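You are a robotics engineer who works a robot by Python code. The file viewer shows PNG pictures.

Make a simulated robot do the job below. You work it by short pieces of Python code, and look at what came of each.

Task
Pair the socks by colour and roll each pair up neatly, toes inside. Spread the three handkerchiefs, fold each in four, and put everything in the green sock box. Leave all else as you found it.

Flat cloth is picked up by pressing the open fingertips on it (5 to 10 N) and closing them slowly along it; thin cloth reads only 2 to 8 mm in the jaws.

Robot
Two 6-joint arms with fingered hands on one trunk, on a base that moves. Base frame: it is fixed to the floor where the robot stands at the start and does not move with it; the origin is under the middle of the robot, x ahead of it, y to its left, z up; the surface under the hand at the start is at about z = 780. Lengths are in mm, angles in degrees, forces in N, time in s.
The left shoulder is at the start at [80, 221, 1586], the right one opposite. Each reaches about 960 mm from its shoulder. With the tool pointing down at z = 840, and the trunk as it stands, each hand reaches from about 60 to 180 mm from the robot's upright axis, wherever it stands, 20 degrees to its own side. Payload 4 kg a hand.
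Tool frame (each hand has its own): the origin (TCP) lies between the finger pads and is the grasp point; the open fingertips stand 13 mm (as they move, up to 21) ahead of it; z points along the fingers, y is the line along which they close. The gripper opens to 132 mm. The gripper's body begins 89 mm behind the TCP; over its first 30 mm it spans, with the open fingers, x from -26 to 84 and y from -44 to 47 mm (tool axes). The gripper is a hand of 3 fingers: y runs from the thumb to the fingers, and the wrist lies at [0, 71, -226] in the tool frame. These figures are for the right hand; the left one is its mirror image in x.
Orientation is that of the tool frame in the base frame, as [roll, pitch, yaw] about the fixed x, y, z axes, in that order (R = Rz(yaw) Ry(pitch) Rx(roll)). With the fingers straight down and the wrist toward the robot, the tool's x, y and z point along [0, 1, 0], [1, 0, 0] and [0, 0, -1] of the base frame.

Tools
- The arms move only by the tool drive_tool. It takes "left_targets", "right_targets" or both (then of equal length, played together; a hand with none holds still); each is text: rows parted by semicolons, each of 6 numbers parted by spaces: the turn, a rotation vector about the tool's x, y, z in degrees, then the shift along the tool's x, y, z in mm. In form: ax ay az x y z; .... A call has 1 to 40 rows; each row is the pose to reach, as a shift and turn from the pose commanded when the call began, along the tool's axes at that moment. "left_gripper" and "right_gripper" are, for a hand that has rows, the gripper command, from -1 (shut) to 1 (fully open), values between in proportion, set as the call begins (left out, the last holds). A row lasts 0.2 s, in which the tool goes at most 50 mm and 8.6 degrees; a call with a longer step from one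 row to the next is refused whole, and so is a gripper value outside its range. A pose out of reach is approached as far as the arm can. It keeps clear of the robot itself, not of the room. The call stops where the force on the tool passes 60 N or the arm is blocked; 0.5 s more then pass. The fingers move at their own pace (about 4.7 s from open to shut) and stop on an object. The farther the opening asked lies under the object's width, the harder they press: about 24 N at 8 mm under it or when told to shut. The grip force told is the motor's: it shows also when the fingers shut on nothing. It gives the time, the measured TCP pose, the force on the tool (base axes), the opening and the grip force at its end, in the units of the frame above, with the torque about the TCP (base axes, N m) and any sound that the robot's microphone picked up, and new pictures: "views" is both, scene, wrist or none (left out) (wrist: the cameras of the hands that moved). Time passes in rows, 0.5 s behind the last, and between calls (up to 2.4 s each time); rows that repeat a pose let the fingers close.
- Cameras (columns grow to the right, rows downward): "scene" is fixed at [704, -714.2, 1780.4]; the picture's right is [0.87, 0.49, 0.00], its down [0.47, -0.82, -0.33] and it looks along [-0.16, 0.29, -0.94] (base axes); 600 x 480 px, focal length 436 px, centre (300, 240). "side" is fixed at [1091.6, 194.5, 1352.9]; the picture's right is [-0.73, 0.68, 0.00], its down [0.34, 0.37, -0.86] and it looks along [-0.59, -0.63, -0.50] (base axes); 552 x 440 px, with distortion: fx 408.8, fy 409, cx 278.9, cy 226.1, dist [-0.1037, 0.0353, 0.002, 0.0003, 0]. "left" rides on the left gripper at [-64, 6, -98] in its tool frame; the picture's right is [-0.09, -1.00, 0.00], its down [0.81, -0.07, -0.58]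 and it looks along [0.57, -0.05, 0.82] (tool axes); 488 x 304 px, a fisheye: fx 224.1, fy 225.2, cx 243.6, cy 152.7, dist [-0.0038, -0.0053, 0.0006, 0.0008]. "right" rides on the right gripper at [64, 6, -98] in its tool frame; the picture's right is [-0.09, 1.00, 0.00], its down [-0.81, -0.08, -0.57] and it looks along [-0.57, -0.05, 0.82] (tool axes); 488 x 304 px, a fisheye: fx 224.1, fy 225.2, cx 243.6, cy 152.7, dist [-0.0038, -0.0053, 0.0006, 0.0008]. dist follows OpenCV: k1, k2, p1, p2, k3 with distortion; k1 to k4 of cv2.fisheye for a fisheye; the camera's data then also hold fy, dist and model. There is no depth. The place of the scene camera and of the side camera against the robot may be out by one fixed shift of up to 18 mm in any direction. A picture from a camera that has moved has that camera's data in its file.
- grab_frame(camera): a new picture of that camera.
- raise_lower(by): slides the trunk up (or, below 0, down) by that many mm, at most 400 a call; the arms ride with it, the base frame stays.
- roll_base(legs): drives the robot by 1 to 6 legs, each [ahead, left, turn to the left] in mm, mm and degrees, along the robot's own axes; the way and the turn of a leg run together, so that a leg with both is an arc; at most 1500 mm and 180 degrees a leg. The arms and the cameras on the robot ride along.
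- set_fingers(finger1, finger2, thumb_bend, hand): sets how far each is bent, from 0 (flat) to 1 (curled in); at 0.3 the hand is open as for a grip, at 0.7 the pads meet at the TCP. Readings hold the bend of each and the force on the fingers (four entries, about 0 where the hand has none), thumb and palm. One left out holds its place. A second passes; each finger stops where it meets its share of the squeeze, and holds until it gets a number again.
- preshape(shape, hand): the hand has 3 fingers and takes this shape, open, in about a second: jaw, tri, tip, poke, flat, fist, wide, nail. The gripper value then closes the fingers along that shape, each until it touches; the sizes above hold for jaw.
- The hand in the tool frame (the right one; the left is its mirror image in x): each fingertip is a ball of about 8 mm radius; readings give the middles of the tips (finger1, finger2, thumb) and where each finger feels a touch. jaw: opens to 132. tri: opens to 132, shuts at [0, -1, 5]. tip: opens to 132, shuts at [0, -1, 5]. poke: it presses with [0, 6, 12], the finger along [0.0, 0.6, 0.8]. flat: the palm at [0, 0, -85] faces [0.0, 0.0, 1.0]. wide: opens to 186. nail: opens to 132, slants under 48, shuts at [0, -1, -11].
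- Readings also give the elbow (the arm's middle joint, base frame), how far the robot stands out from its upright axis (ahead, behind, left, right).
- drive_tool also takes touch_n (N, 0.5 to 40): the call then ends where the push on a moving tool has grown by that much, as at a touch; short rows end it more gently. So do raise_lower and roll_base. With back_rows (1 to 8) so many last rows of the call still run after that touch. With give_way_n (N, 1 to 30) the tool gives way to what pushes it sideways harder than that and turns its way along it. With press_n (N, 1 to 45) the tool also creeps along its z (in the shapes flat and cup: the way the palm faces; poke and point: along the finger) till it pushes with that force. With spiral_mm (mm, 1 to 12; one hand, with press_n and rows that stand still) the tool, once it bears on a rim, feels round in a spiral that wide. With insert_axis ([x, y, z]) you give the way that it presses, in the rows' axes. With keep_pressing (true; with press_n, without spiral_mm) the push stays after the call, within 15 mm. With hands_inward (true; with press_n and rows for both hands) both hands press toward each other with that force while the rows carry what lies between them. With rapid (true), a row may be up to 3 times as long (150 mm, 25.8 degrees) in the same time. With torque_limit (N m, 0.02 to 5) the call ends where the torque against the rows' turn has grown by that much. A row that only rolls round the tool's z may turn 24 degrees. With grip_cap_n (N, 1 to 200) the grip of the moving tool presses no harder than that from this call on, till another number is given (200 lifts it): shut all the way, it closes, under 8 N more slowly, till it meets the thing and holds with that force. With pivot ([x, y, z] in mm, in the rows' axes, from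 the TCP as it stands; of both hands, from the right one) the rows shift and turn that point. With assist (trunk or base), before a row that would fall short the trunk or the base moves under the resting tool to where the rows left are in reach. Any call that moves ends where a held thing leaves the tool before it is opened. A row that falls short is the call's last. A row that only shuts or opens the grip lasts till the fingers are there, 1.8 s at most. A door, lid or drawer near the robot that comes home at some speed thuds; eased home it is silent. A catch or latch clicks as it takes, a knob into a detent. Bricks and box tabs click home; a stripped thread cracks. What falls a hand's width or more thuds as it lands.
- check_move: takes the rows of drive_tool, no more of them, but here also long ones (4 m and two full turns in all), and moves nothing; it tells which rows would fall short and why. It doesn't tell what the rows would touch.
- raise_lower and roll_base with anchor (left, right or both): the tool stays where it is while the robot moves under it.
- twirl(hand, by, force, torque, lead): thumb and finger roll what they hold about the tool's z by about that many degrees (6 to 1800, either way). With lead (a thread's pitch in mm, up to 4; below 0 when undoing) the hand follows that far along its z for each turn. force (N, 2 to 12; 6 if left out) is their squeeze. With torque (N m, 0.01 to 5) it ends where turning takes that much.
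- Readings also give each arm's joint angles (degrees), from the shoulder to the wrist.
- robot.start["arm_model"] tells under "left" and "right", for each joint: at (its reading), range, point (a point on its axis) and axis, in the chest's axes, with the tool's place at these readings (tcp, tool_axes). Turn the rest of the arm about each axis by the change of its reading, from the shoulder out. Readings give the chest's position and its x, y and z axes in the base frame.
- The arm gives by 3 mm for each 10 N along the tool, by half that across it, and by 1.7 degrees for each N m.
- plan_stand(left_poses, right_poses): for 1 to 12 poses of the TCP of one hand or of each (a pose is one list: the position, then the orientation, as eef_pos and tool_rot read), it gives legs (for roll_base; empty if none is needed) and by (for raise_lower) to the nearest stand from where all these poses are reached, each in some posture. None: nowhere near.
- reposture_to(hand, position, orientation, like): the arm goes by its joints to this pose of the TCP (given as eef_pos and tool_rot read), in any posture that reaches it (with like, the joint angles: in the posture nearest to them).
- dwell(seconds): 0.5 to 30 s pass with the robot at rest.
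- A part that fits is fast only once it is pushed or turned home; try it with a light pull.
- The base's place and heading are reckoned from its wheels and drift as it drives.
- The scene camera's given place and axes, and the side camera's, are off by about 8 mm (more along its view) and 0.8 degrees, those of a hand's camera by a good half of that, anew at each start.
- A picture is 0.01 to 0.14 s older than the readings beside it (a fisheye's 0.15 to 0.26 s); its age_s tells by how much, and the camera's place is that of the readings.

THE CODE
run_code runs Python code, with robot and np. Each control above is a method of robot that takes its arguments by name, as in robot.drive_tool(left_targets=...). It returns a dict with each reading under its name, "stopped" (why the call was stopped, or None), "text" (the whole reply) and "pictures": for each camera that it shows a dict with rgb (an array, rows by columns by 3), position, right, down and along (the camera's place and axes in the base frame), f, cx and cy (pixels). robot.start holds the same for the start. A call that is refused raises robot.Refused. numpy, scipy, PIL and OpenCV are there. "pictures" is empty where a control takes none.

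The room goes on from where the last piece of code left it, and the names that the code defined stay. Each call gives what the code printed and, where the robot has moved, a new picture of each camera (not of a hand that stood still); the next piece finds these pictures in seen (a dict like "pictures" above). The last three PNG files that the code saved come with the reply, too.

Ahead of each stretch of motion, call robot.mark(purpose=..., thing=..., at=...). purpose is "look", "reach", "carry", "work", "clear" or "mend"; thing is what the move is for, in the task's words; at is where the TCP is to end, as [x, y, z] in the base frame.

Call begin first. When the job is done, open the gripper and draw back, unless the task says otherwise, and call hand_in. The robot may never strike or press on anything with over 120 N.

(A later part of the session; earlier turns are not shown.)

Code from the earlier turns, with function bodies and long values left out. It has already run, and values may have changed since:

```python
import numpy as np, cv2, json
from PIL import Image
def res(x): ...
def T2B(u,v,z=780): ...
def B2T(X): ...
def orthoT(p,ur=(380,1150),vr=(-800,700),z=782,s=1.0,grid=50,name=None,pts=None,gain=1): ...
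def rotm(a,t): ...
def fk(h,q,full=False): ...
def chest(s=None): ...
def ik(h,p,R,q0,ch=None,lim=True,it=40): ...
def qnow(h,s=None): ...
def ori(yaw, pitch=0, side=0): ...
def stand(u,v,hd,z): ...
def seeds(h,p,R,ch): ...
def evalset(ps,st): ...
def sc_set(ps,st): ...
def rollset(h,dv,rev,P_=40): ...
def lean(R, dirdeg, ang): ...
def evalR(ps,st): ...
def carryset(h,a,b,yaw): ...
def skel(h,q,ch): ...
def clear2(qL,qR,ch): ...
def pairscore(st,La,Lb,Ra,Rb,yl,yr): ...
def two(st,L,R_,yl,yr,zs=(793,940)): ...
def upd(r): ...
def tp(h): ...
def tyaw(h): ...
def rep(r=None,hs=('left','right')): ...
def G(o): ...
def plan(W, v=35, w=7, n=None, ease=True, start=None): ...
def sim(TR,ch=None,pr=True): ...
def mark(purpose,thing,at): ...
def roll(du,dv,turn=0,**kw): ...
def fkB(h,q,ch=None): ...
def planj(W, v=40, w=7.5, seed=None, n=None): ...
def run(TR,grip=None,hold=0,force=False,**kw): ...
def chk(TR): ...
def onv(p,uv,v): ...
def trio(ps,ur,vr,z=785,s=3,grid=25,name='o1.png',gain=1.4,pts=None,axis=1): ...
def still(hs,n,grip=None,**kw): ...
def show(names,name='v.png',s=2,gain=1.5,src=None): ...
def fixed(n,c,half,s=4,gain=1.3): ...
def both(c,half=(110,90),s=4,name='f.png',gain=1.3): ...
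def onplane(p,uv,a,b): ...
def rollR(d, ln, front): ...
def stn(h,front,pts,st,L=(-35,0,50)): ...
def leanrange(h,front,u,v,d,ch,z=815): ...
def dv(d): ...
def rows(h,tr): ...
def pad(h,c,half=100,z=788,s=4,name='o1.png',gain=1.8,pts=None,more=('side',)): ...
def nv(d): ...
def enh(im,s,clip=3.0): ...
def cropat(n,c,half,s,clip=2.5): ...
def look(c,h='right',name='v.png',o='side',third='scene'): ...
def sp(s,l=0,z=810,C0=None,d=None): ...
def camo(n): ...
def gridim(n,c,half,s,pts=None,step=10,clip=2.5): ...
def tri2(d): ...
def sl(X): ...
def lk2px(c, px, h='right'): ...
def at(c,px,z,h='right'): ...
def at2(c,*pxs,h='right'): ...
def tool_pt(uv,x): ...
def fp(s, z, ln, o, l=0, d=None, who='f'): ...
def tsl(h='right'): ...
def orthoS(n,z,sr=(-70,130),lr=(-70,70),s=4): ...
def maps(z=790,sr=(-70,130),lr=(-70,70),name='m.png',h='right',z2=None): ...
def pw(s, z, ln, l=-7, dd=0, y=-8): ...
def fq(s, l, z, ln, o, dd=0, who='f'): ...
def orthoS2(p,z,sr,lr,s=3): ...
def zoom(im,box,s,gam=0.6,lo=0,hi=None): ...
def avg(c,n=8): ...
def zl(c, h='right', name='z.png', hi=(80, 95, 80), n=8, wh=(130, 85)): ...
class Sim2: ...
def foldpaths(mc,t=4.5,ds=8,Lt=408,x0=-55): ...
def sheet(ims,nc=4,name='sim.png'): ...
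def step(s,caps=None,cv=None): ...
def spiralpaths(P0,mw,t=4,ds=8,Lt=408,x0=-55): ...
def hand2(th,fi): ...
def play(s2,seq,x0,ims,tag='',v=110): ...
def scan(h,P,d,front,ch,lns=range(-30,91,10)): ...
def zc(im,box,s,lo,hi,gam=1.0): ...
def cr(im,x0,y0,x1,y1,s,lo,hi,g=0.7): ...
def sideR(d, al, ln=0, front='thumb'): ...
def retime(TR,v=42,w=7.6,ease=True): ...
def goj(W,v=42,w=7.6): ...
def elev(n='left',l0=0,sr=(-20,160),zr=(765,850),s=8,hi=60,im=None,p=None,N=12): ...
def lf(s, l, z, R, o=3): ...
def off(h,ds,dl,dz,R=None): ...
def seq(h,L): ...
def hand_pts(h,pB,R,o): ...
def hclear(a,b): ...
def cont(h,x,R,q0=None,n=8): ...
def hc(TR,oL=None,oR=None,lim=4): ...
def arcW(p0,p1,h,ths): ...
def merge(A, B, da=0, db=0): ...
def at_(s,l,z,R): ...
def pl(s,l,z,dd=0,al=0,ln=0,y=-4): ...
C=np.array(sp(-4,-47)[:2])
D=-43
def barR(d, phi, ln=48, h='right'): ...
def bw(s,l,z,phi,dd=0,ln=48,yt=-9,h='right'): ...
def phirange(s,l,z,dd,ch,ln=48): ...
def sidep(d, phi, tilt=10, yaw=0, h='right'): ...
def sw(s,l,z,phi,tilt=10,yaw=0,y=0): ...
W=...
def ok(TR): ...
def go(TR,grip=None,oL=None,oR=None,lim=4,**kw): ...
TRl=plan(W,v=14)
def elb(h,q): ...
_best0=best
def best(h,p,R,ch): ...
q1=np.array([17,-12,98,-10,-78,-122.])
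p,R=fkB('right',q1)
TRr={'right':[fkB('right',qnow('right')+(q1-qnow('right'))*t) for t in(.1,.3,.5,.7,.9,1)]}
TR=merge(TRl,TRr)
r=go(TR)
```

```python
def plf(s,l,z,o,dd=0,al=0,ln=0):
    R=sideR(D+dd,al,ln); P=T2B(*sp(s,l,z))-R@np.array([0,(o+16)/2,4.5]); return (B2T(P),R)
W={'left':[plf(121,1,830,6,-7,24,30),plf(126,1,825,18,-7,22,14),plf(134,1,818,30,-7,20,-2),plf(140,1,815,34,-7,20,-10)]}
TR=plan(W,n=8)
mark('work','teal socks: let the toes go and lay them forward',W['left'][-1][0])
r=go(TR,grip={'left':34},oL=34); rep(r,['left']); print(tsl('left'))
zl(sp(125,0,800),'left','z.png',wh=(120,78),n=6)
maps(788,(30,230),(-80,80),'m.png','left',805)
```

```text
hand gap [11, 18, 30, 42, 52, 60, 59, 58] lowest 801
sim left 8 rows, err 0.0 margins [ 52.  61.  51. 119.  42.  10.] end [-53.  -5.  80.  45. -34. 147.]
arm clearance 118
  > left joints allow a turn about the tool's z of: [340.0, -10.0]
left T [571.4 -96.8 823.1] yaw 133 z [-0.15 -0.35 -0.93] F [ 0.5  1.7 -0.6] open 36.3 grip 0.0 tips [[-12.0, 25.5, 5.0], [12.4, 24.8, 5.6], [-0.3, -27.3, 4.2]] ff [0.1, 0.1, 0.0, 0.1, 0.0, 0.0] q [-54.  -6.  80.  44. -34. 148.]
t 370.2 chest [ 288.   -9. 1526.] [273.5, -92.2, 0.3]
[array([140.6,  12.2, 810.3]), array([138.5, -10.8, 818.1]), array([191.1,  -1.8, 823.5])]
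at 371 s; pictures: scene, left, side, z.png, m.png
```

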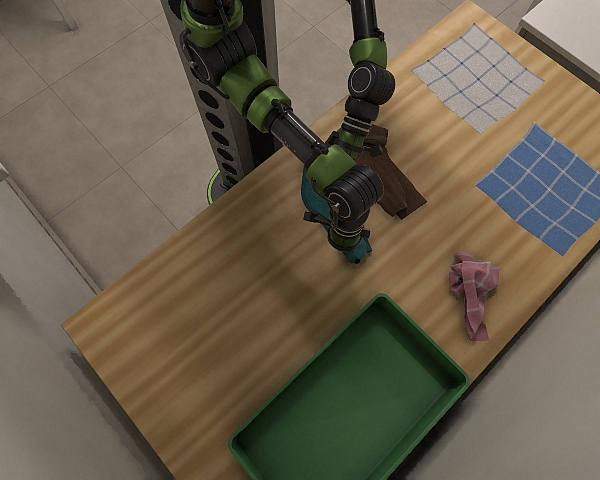

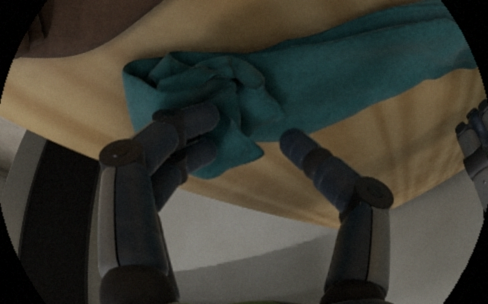

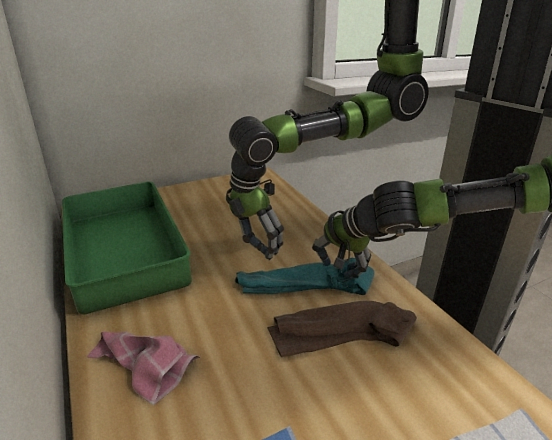

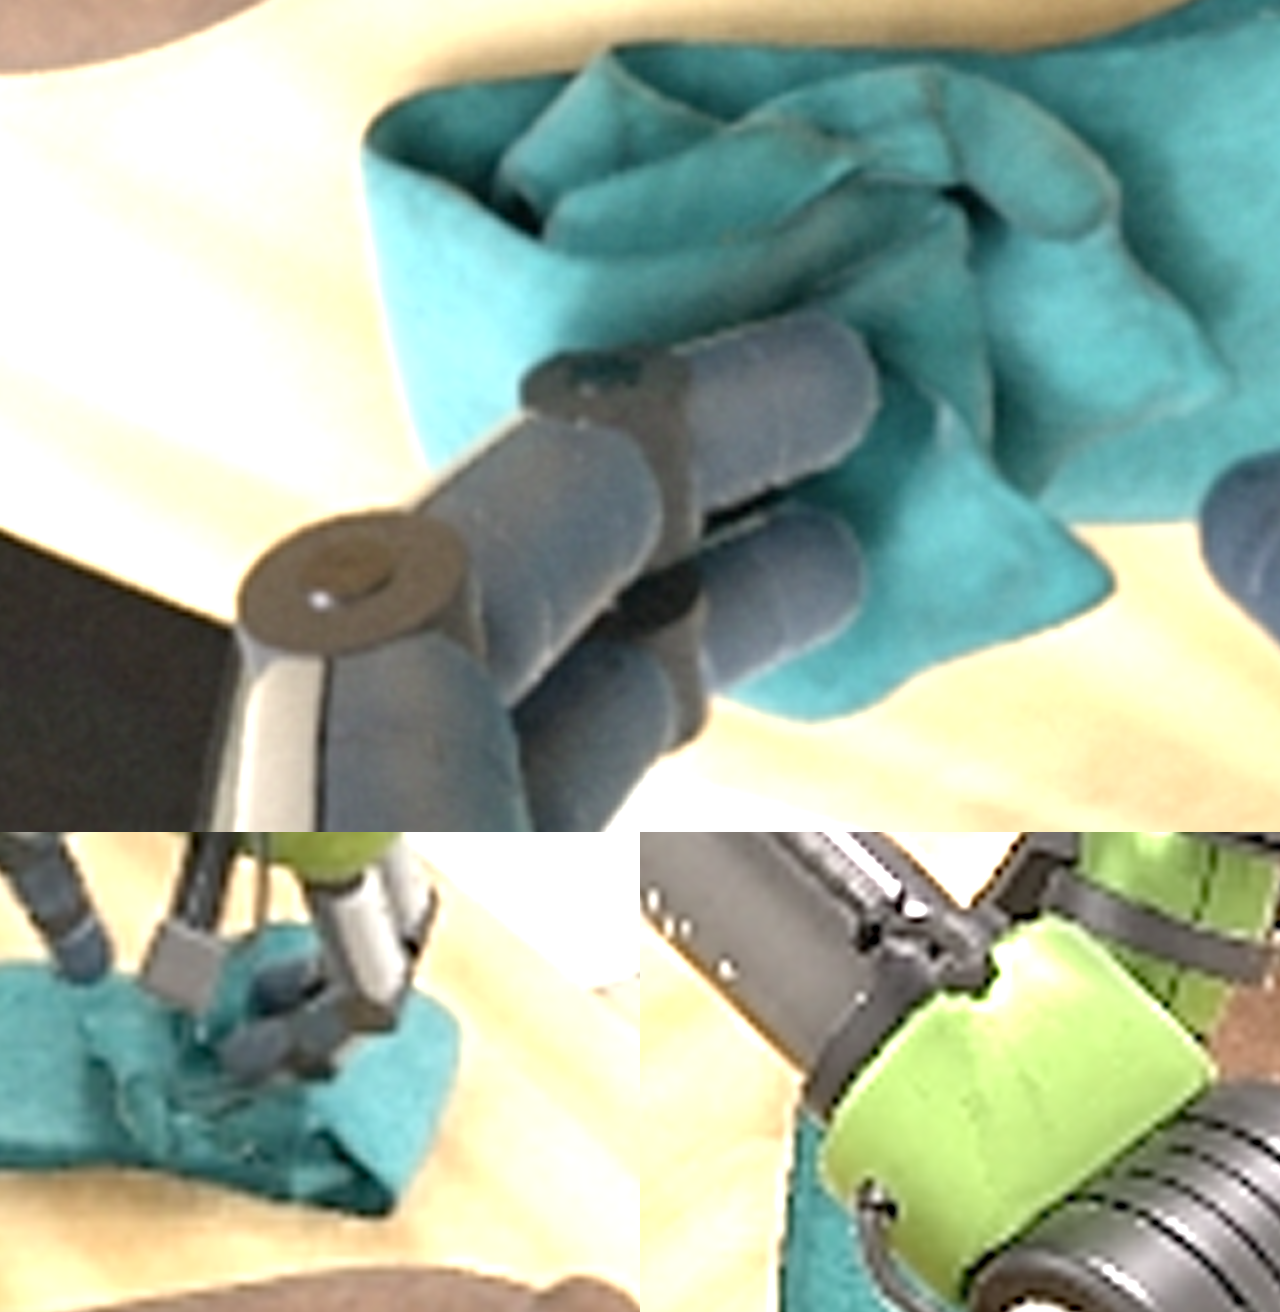

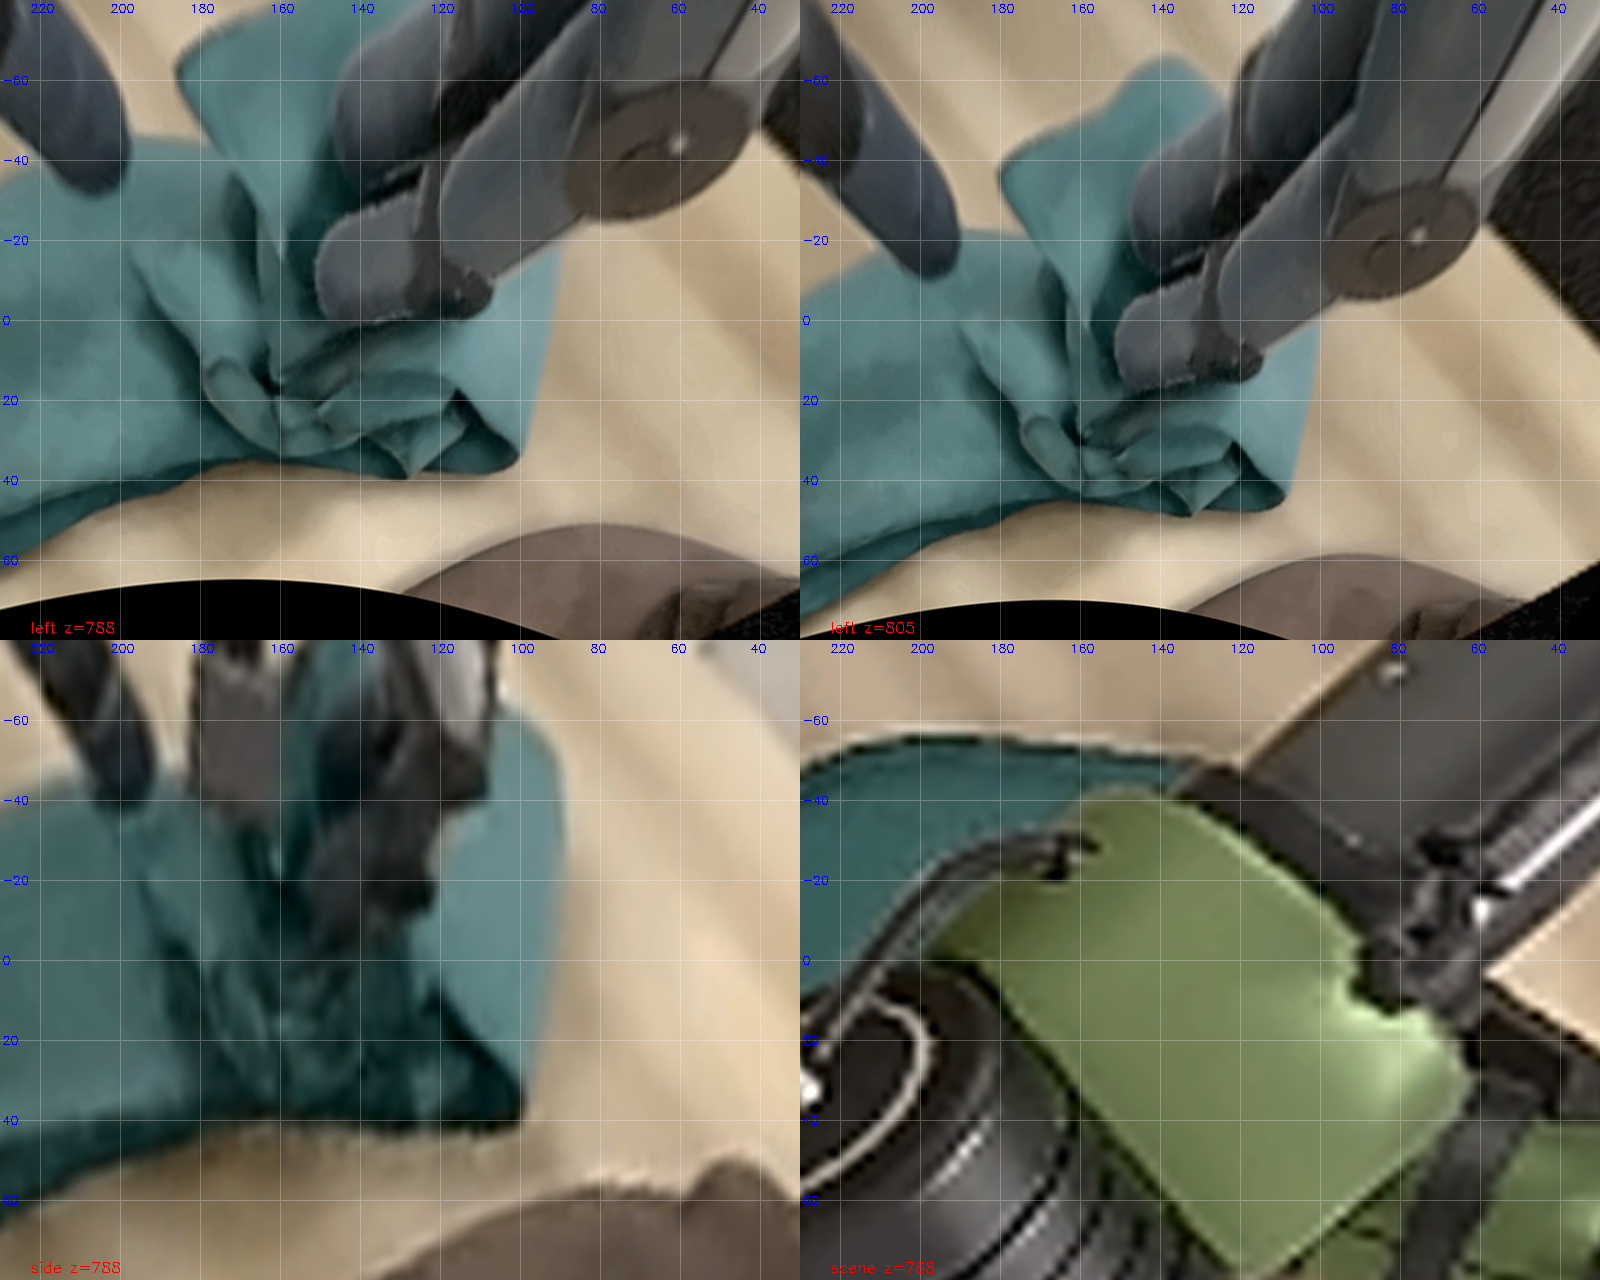

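```python
for z in(1526,1556,1586):
    ch2=stand(289,-9,17,z); out=[]
    for x,R in(fq(86,-3,796,-12,24),fq(100,-3,803,10,20),pw(135,850,60,l=-3,y=1),pw(150,850,78,l=-3,y=1),pw(170,830,62,l=-3,y=1),pw(185,820,50,l=-3,y=1)):
        out.append(round(best('right',T2B(*x),R,ch2)[0]))
    print(z,out,'left',[round(best('left',T2B(*sp(s,l,zz)),sideR(D+dd,50),ch2)[0]) for s,l,zz,dd in((150,75,838,0),(150,75,838,8),(160,0,824,0),(160,0,824,8))])
```

```text
1526 [10, 34, 4, 12, 6, 4] left [35, 31, 32, 25]
1556 [13, 38, 5, 18, 8, 6] left [34, 38, 35, 31]
1586 [18, 38, 7, 19, 12, 7] left [13, 27, 13, 26]
at 371 s; pictures: none, as the robot has not moved
```

```python
Wa=[(sp(215,35,868),rollR(D-6,8,'thumb')),fq(92,0,842,-10,24),fq(84,-3,815,-12,24)]
Wb=[fq(86,-3,796,-12,24),fq(100,-3,803,10,20),pw(125,835,40,l=-3,y=1),pw(135,850,60,l=-3,y=1),pw(150,850,78,l=-3,y=1),pw(170,830,62,l=-3,y=1),pw(185,820,50,l=-3,y=1)]
print(ok({'right':[(T2B(*x),R) for x,R in Wa+Wb]}))
TRl=plan({'left':[off('left',0,6,14),(sp(158,60,850),sideR(D+2,40,-2)),(sp(150,88,838),sideR(D+5,50))]},v=18)
TRr=plan({'right':Wa},v=28)
for d in(0,3,5):
    try: hc(merge(TRl,TRr,0,d),oL=20,oR=24)
    except Exception as e: print(e)
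```

```text
right hand would fall short: row 2, 3, 4, 5, 6 (row 2: the arm would meet the other arm; short by 59.0 mm and 10.0 degrees; another posture of the arm reaches the last pose; with assist the robot looks for a place from which the rows are in reach)
right fingertips at the last pose, as now bent (base frame): [[516.0, -282.0, 821.0], [536.0, -270.0, 821.0], [529.0, -282.0, 816.0]]
False
hand gap [42, 17, -9, -15, -2, 9, 22, 42, 54, 58, 58] lowest 805
hands too close
hand gap [53, 49, 47, 41, 27, 28, 32, 33, 29, 29, 42, 54, 58, 58] lowest 805
hand gap [53, 49, 47, 52, 59, 58, 56, 51, 40, 33, 29, 29, 42, 54, 58, 58] lowest 805
at 371 s; pictures: scene, side
```

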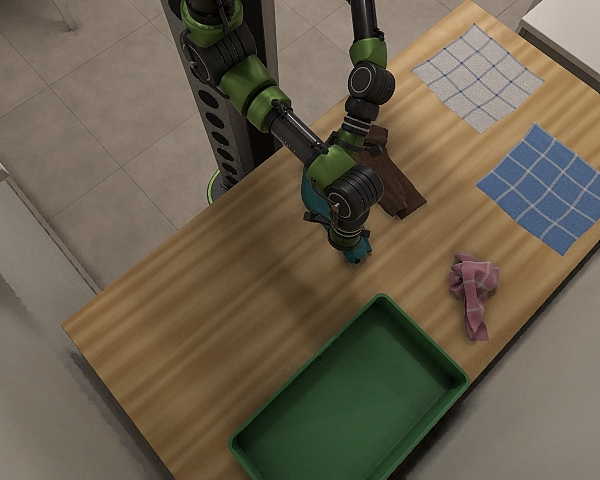

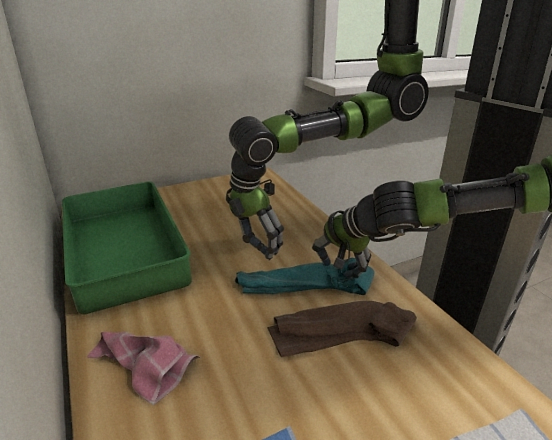

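```python
mark('reach','teal socks: pinch the fold',Wa[-1][0])
TR=merge(TRl,TRr,0,5)
r=go(TR,grip={'left':4,'right':24},oL=20,oR=24); rep(r); print(tsl(),tsl('left'))
print(ok({'right':[(T2B(*x),R) for x,R in Wb]}))
im=avg('left',8)
Image.fromarray(np.vstack([elev('left',38,(50,230),im=im),elev('left',0,(50,230),im=im,hi=50)])).save('e.png')
maps(790,(40,220),(-70,70),'m.png','right',805)
```

```text
hand gap [53, 49, 47, 52, 59, 58, 56, 51, 40, 33, 29, 29, 42, 54, 58, 58] lowest 805
sim left 16 rows, err 0.2 margins [54. 60. 57. 96. 54. 23.] end [-27.   7.  59.  68. -61. 138.]
sim right 16 rows, err 0.1 margins [ 37.  39.  37. 123.   7.  50.] end [ -70.  -21.   95.  -40. -108.  -51.]
arm clearance 75
  > left joints allow a turn about the tool's z of: [50.0, -20.0]
  > right joints allow a turn about the tool's z of: [20.0, -100.0]
left T [620.7 -23.2 837.8] yaw 142 z [-0.48 -0.6  -0.64] F [ 1.5  2.1 -0.1] open 3.0 grip 0.0 tips [[-12.0, 9.0, 4.6], [11.9, 10.5, 4.7], [-0.1, -11.3, 3.4]] ff [0.1, 0.1, 0.0, 0.0, 0.1, 0.0] q [-27.   7.  59.  68. -62. 138.]
right T [524.5 -57.5 825. ] yaw 137 z [ 0.15 -0.14 -0.98] F [-0.1 -0.1  0.6] open 23.4 grip 0.1 tips [[11.7, 20.4, 6.0], [-11.7, 19.4, 5.7], [-0.5, -20.8, 4.2]] ff [0.1, 0.1, 0.0, 0.0, 0.0, 0.0] q [ -70.  -21.   95.  -40. -108.  -51.]
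t 374.5 chest [ 288.   -9. 1526.] [273.5, -92.2, 0.3]
[array([ 83.8, -13.6, 814.9]), array([ 84.8,   9.8, 815.5]), array([123.8,  -1.6, 825.1])] [array([140.2,  91.9, 825.6]), array([140. ,  76.5, 844. ]), array([161. ,  86.9, 835.5])]
True
at 375 s; pictures: scene, right, left, side, e.png, m.png
```

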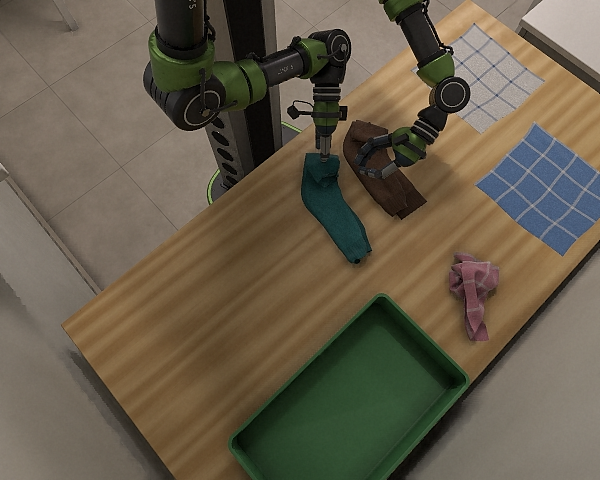

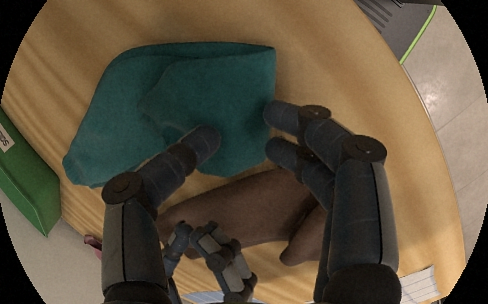

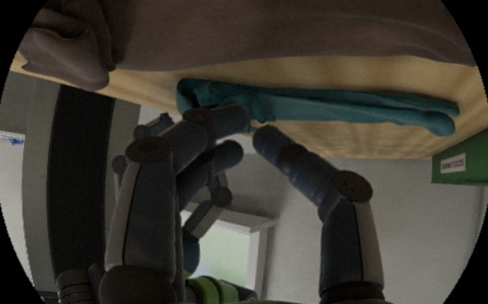

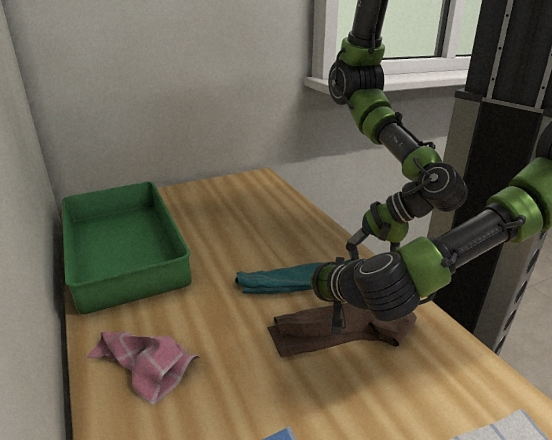

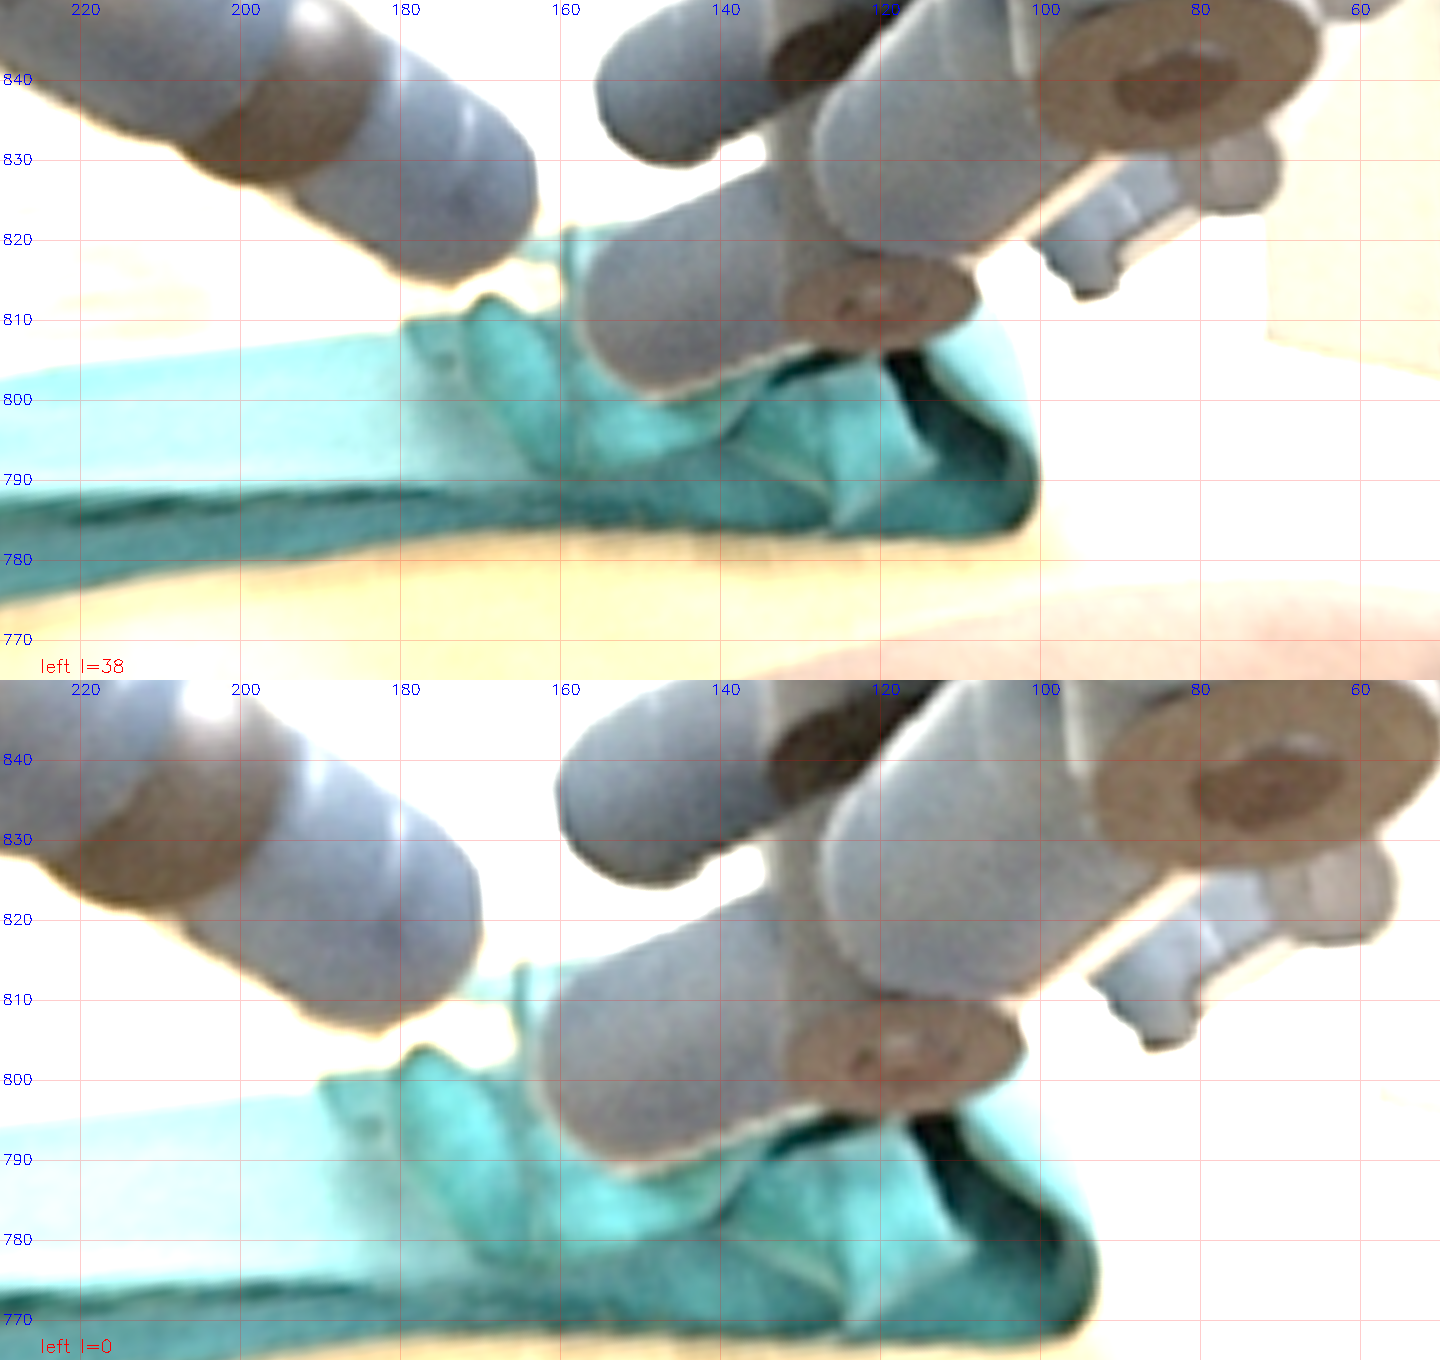

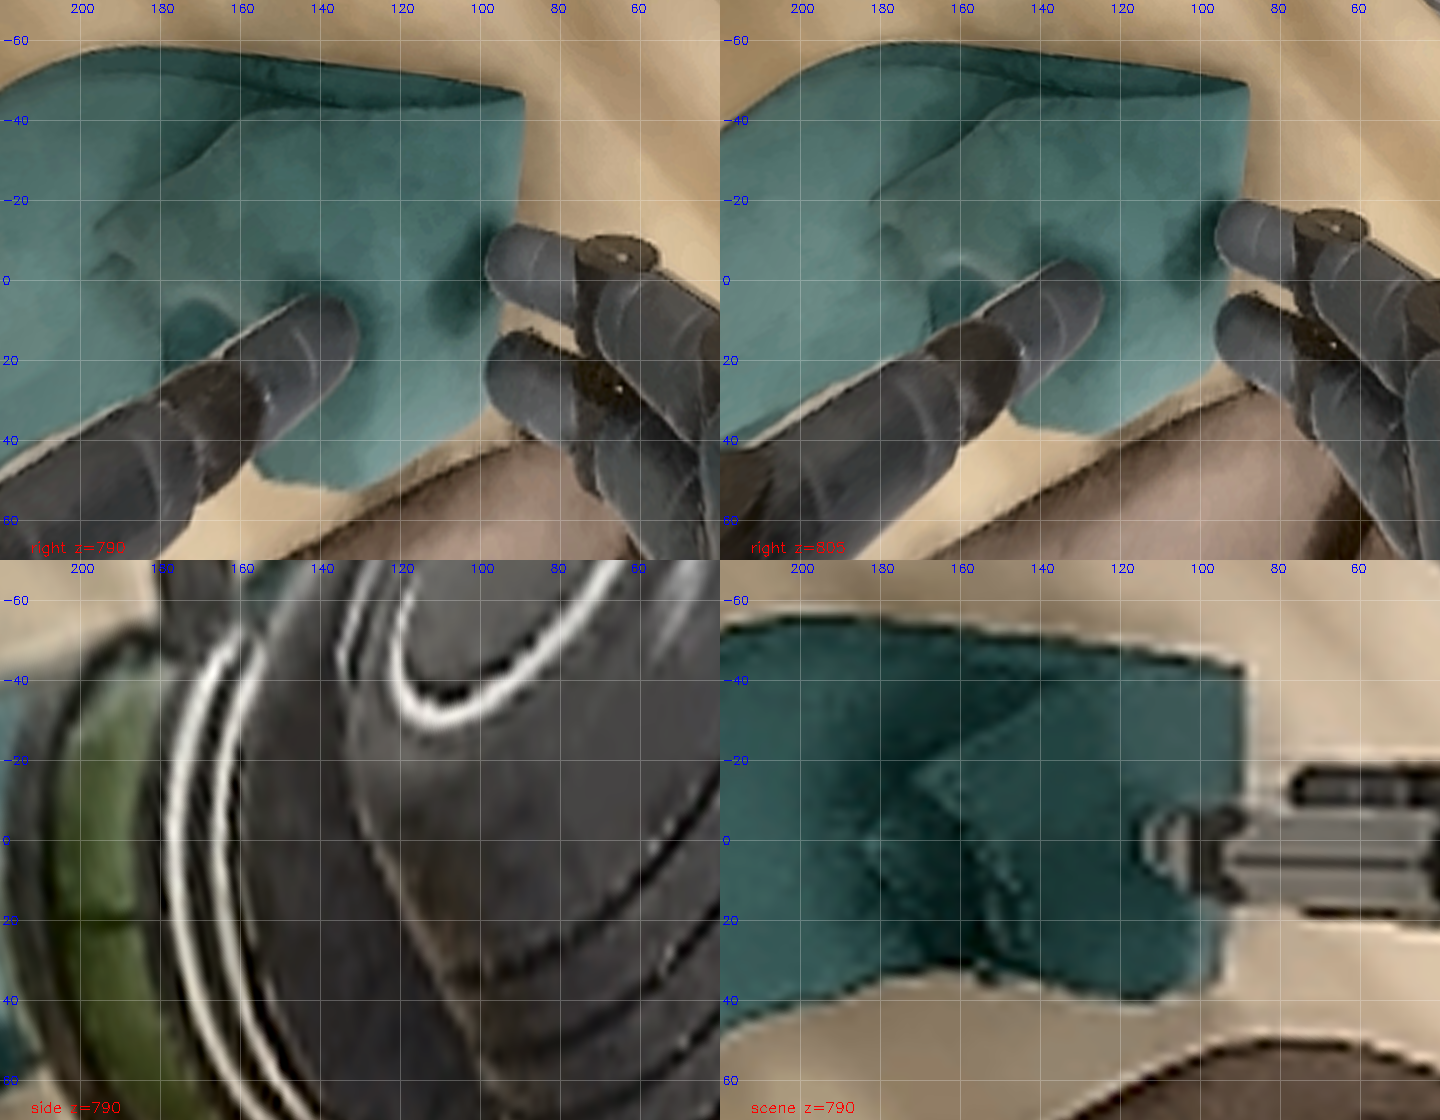

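```python
W={'right':[fq(80,-6,808,-12,24,dd=-3),fq(81,-6,795,-12,24,dd=-3),fq(89,-6,799,-3,24,dd=-3),fq(96,-7,805,7,24,dd=-3)]}
TR=plan(W,v=7,w=5)
mark('work','teal socks: pinch the fold',W['right'][-1][0])
r=go(TR); rep(r,['right']); print(tsl())
t=tsl()[2]
W={'right':[fq(t[0],t[1],t[2],7,o,dd=-3,who='t') for o in(18,12,6)]}
r=go(plan(W,n=5),grip={'right':5},hold=2); rep(r,['right']); print(tsl())
zl(sp(125,-5,805),'right','z.png',wh=(110,72),n=6)
```

```text
hand gap [62, 65, 66, 65, 65, 65, 66, 68, 70, 71] lowest 786
sim right 10 rows, err 0.1 margins [ 37.  38.  46. 125.   6. 108.] end [-48. -28. 101. -31. -86. -64.]
arm clearance 101
  > right joints allow a turn about the tool's z of: [260.0, -70.0]
right T [529.9 -71.3 807.6] yaw 134 z [-0.09  0.08 -0.99] F [0.  0.9 2. ] open 21.8 grip 0.0 tips [[11.7, 20.4, 6.0], [-11.7, 19.4, 5.7], [0.5, -20.2, 4.2]] ff [0.0, 0.1, 0.1, 0.0, 0.0, 0.0] q [-48. -28. 101. -31. -87. -64.]
t 377.2 chest [ 288.   -9. 1526.] [273.5, -92.2, 0.3]
[array([ 94.4, -19.1, 804.2]), array([ 96.7,   4.2, 804.2]), array([135.5, -10.1, 801. ])]
hand gap [71, 71, 70, 69, 68] lowest 790
sim right 5 rows, err 0.0 margins [ 60.  38.  46. 133.  29. 106.] end [-45. -28. 101. -31. -84. -66.]
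arm clearance 100
  > right joints allow a turn about the tool's z of: [260.0, -70.0]
right T [535.8 -77.9 806. ] yaw 134 z [-0.08  0.09 -0.99] F [-0.1  1.5 -0.3] open 3.0 grip 0.9 tips [[12.8, 8.1, 5.0], [-11.5, 8.6, 5.0], [-0.4, -8.8, 2.6]] ff [0.0, 0.0, 0.0, 0.1, 0.1, 0.1] q [-46. -28. 101. -31. -85. -65.]
t 379.1 chest [ 288.   -9. 1526.] [273.5, -92.2, 0.3]
[array([115.5, -21.7, 802. ]), array([116.2,   2.6, 802.1]), array([133.2,  -9.4, 802.3])]
at 379 s; pictures: scene, right, side, z.png
```

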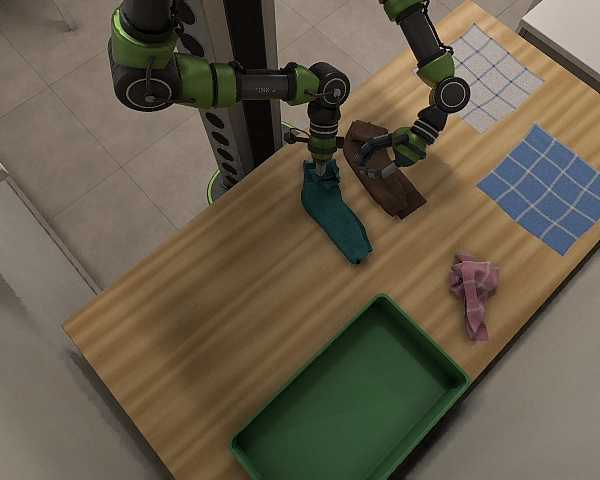

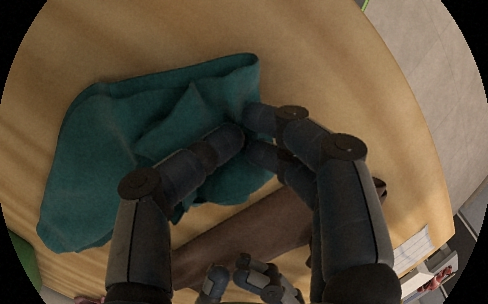

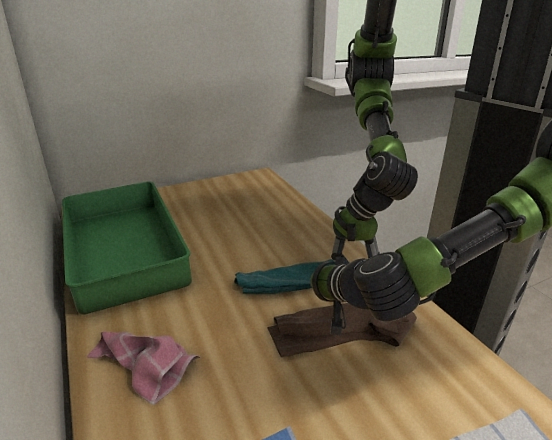

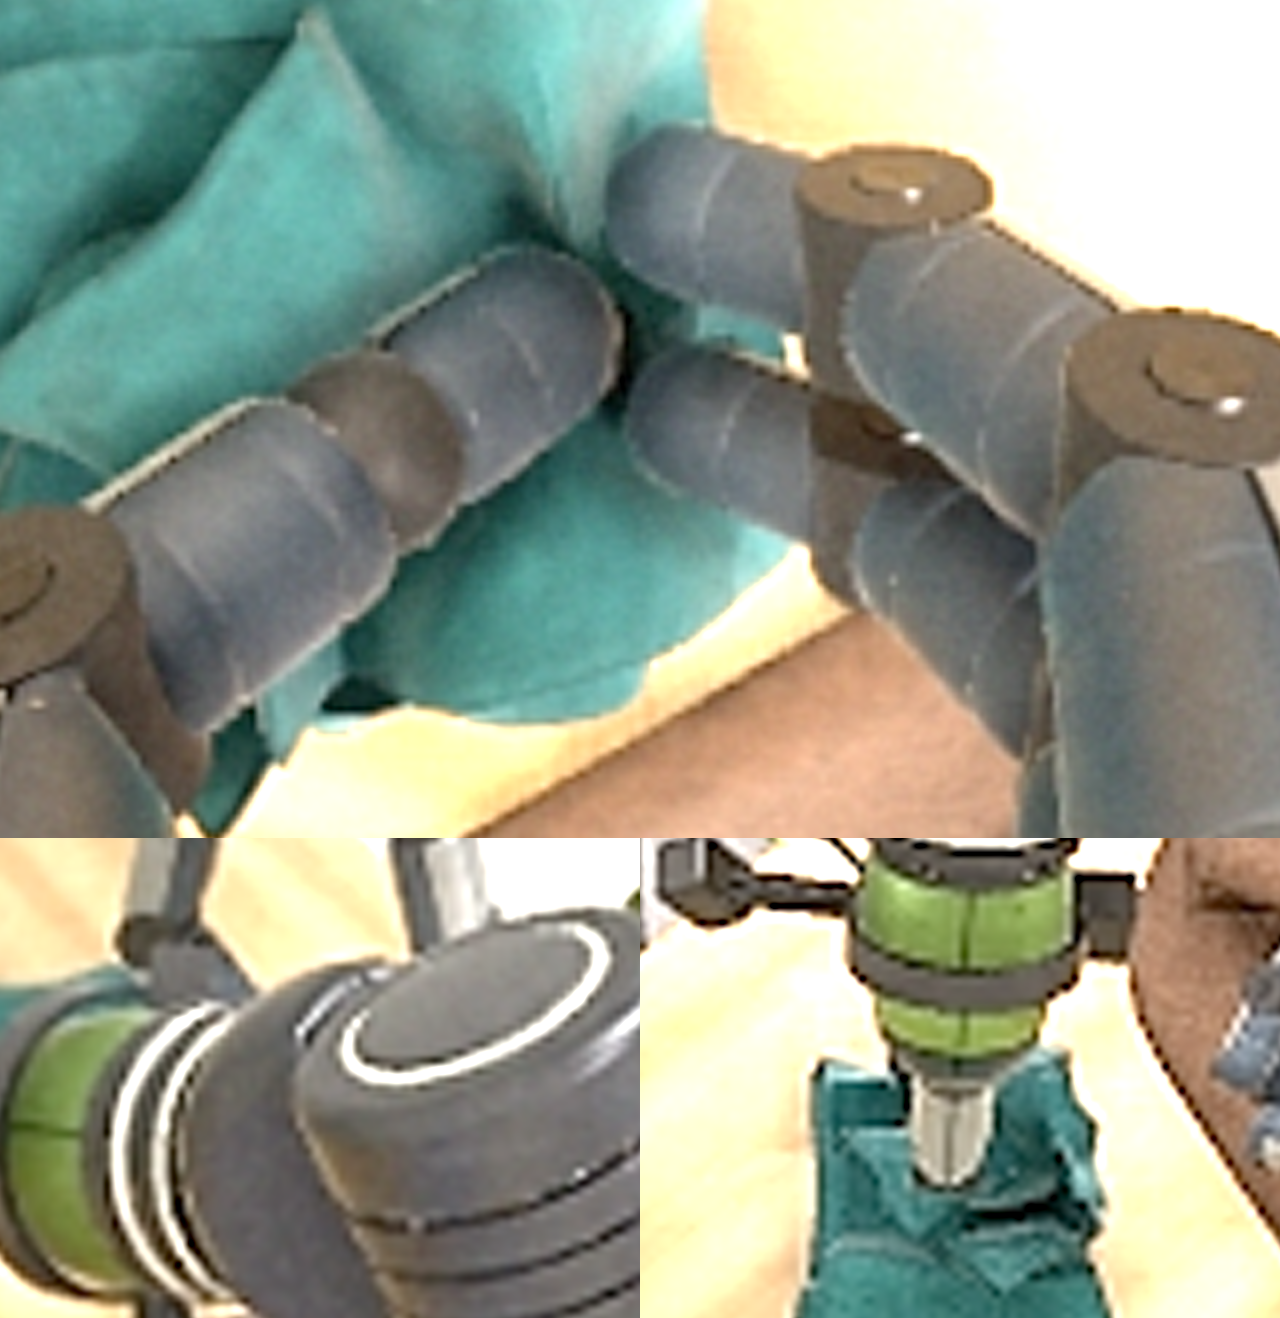

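```python
rep()
Image.fromarray(np.hstack([cr(avg('scene',6),0,0,600,480,1.5,0,220),cv2.resize(cr(avg('side',6),0,0,552,440,1.5,0,220),(903,720))])).save('a.png')
Image.fromarray(np.vstack([cr(avg('right',8),0,0,488,304,2.4,0,110),cr(avg('left',8),0,0,488,304,2.4,0,110)])).save('b.png')
```

```text
left T [620.7 -23.3 837.9] yaw 142 z [-0.48 -0.6  -0.64] F [ 1.7  2.3 -0.2] open 3.0 grip 0.0 tips [[-12.0, 9.0, 4.6], [11.9, 10.5, 4.7], [-0.1, -11.3, 3.4]] ff [0.0, 0.1, 0.0, 0.1, 0.1, 0.1] q [-27.   7.  59.  68. -62. 138.]
right T [535.8 -77.9 806. ] yaw 134 z [-0.08  0.09 -0.99] F [-0.1  1.5 -0.3] open 3.0 grip 0.9 tips [[12.8, 8.1, 5.0], [-11.5, 8.6, 5.0], [-0.4, -8.8, 2.6]] ff [0.0, 0.0, 0.0, 0.1, 0.1, 0.1] q [-46. -28. 101. -31. -85. -65.]
t 379.1 chest [ 288.   -9. 1526.] [273.5, -92.2, 0.3]
at 379 s; pictures: a.png, b.png
```

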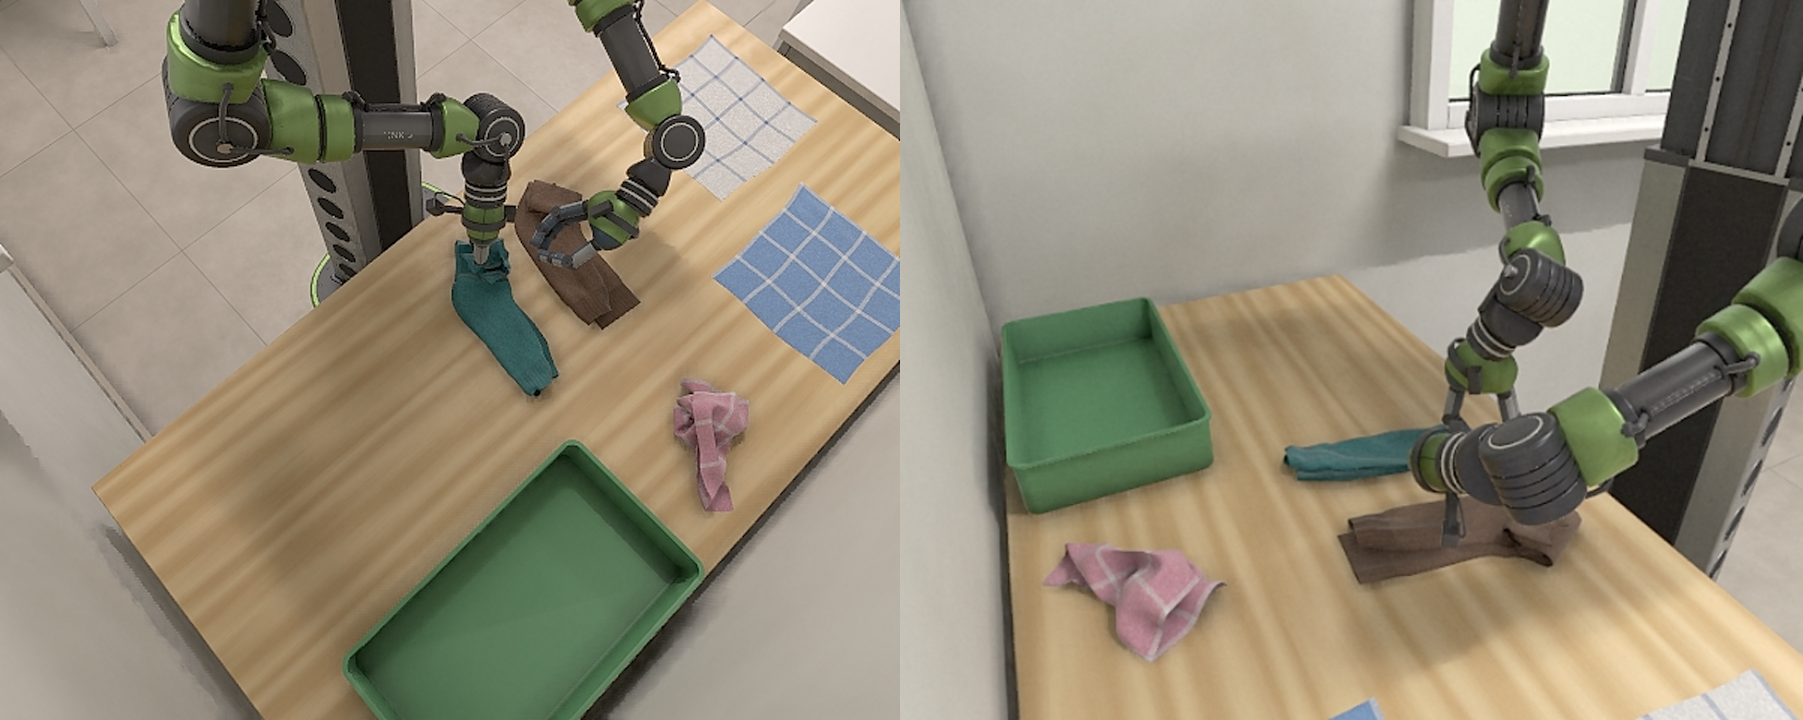

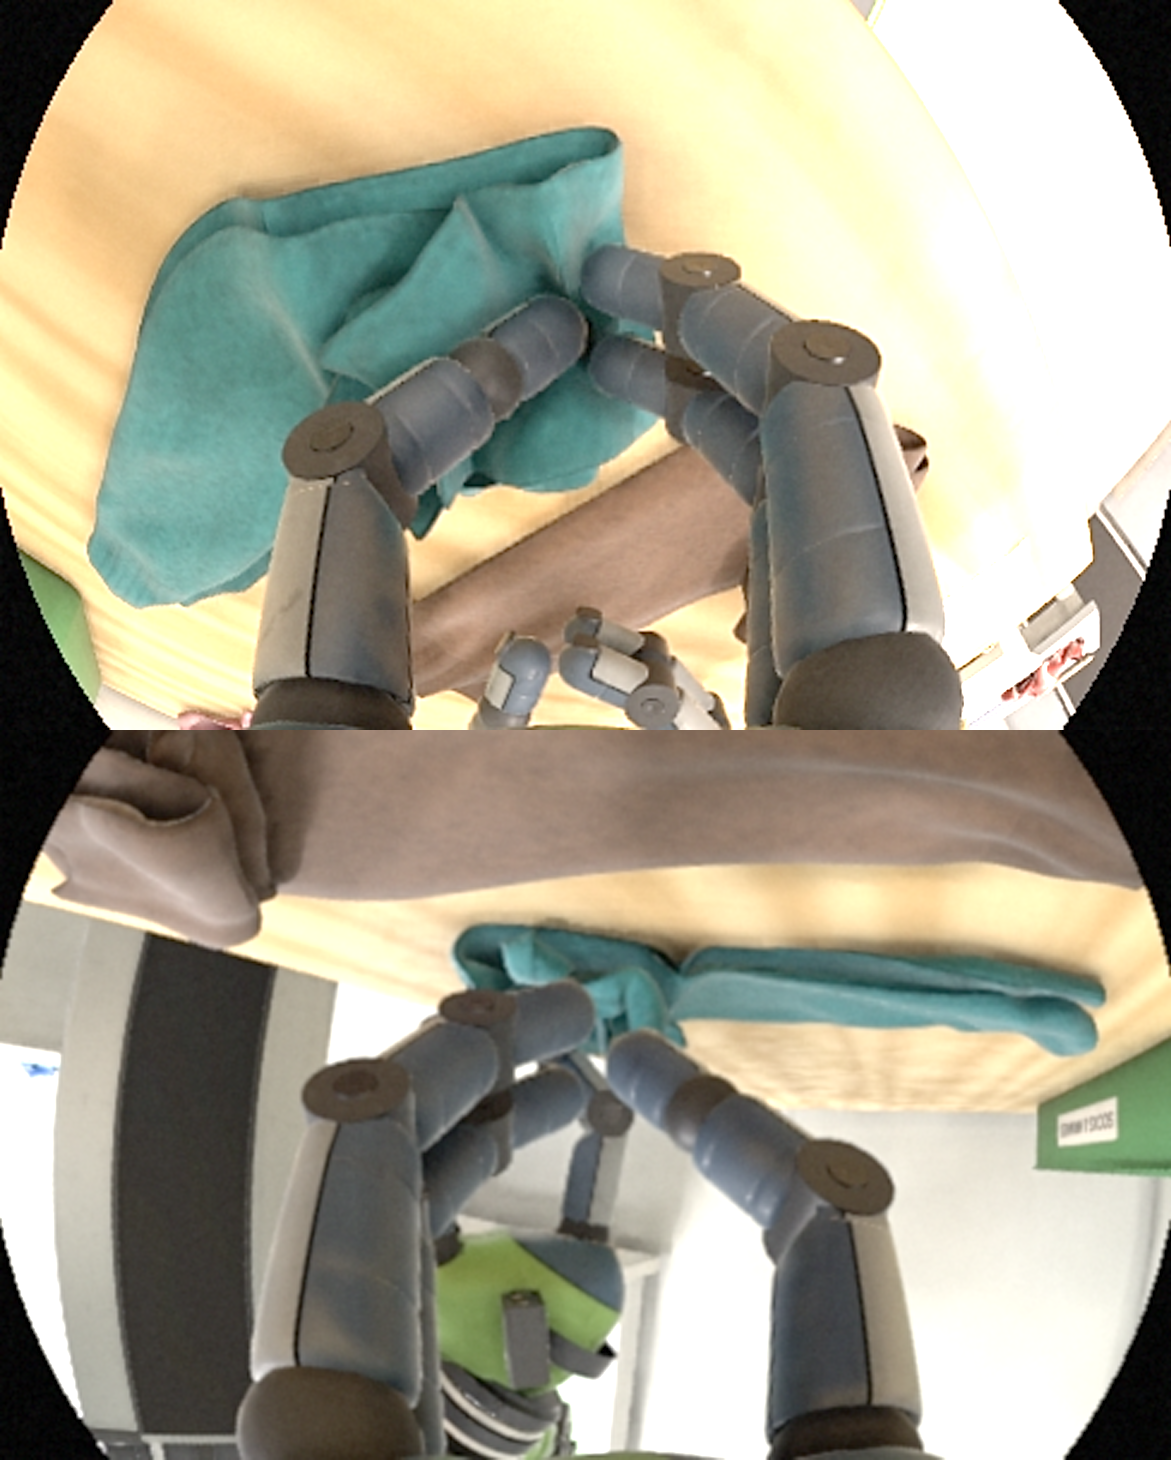

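```python
print(C,D,tsl('right'),tsl('left'))
maps(800,(40,240),(-80,70),'m.png','right',815)
Image.fromarray(elev('left',25,(60,230),(765,860),8,90)).save('e.png')
```

```text
[450.91770559  14.00332787] -43 [array([115.5, -21.7, 802. ]), array([116.2,   2.6, 802.1]), array([133.2,  -9.4, 802.3])] [array([140.3,  91.8, 825.7]), array([140.1,  76.4, 844.1]), array([161.1,  86.9, 835.6])]
at 379 s; pictures: m.png, e.png
```

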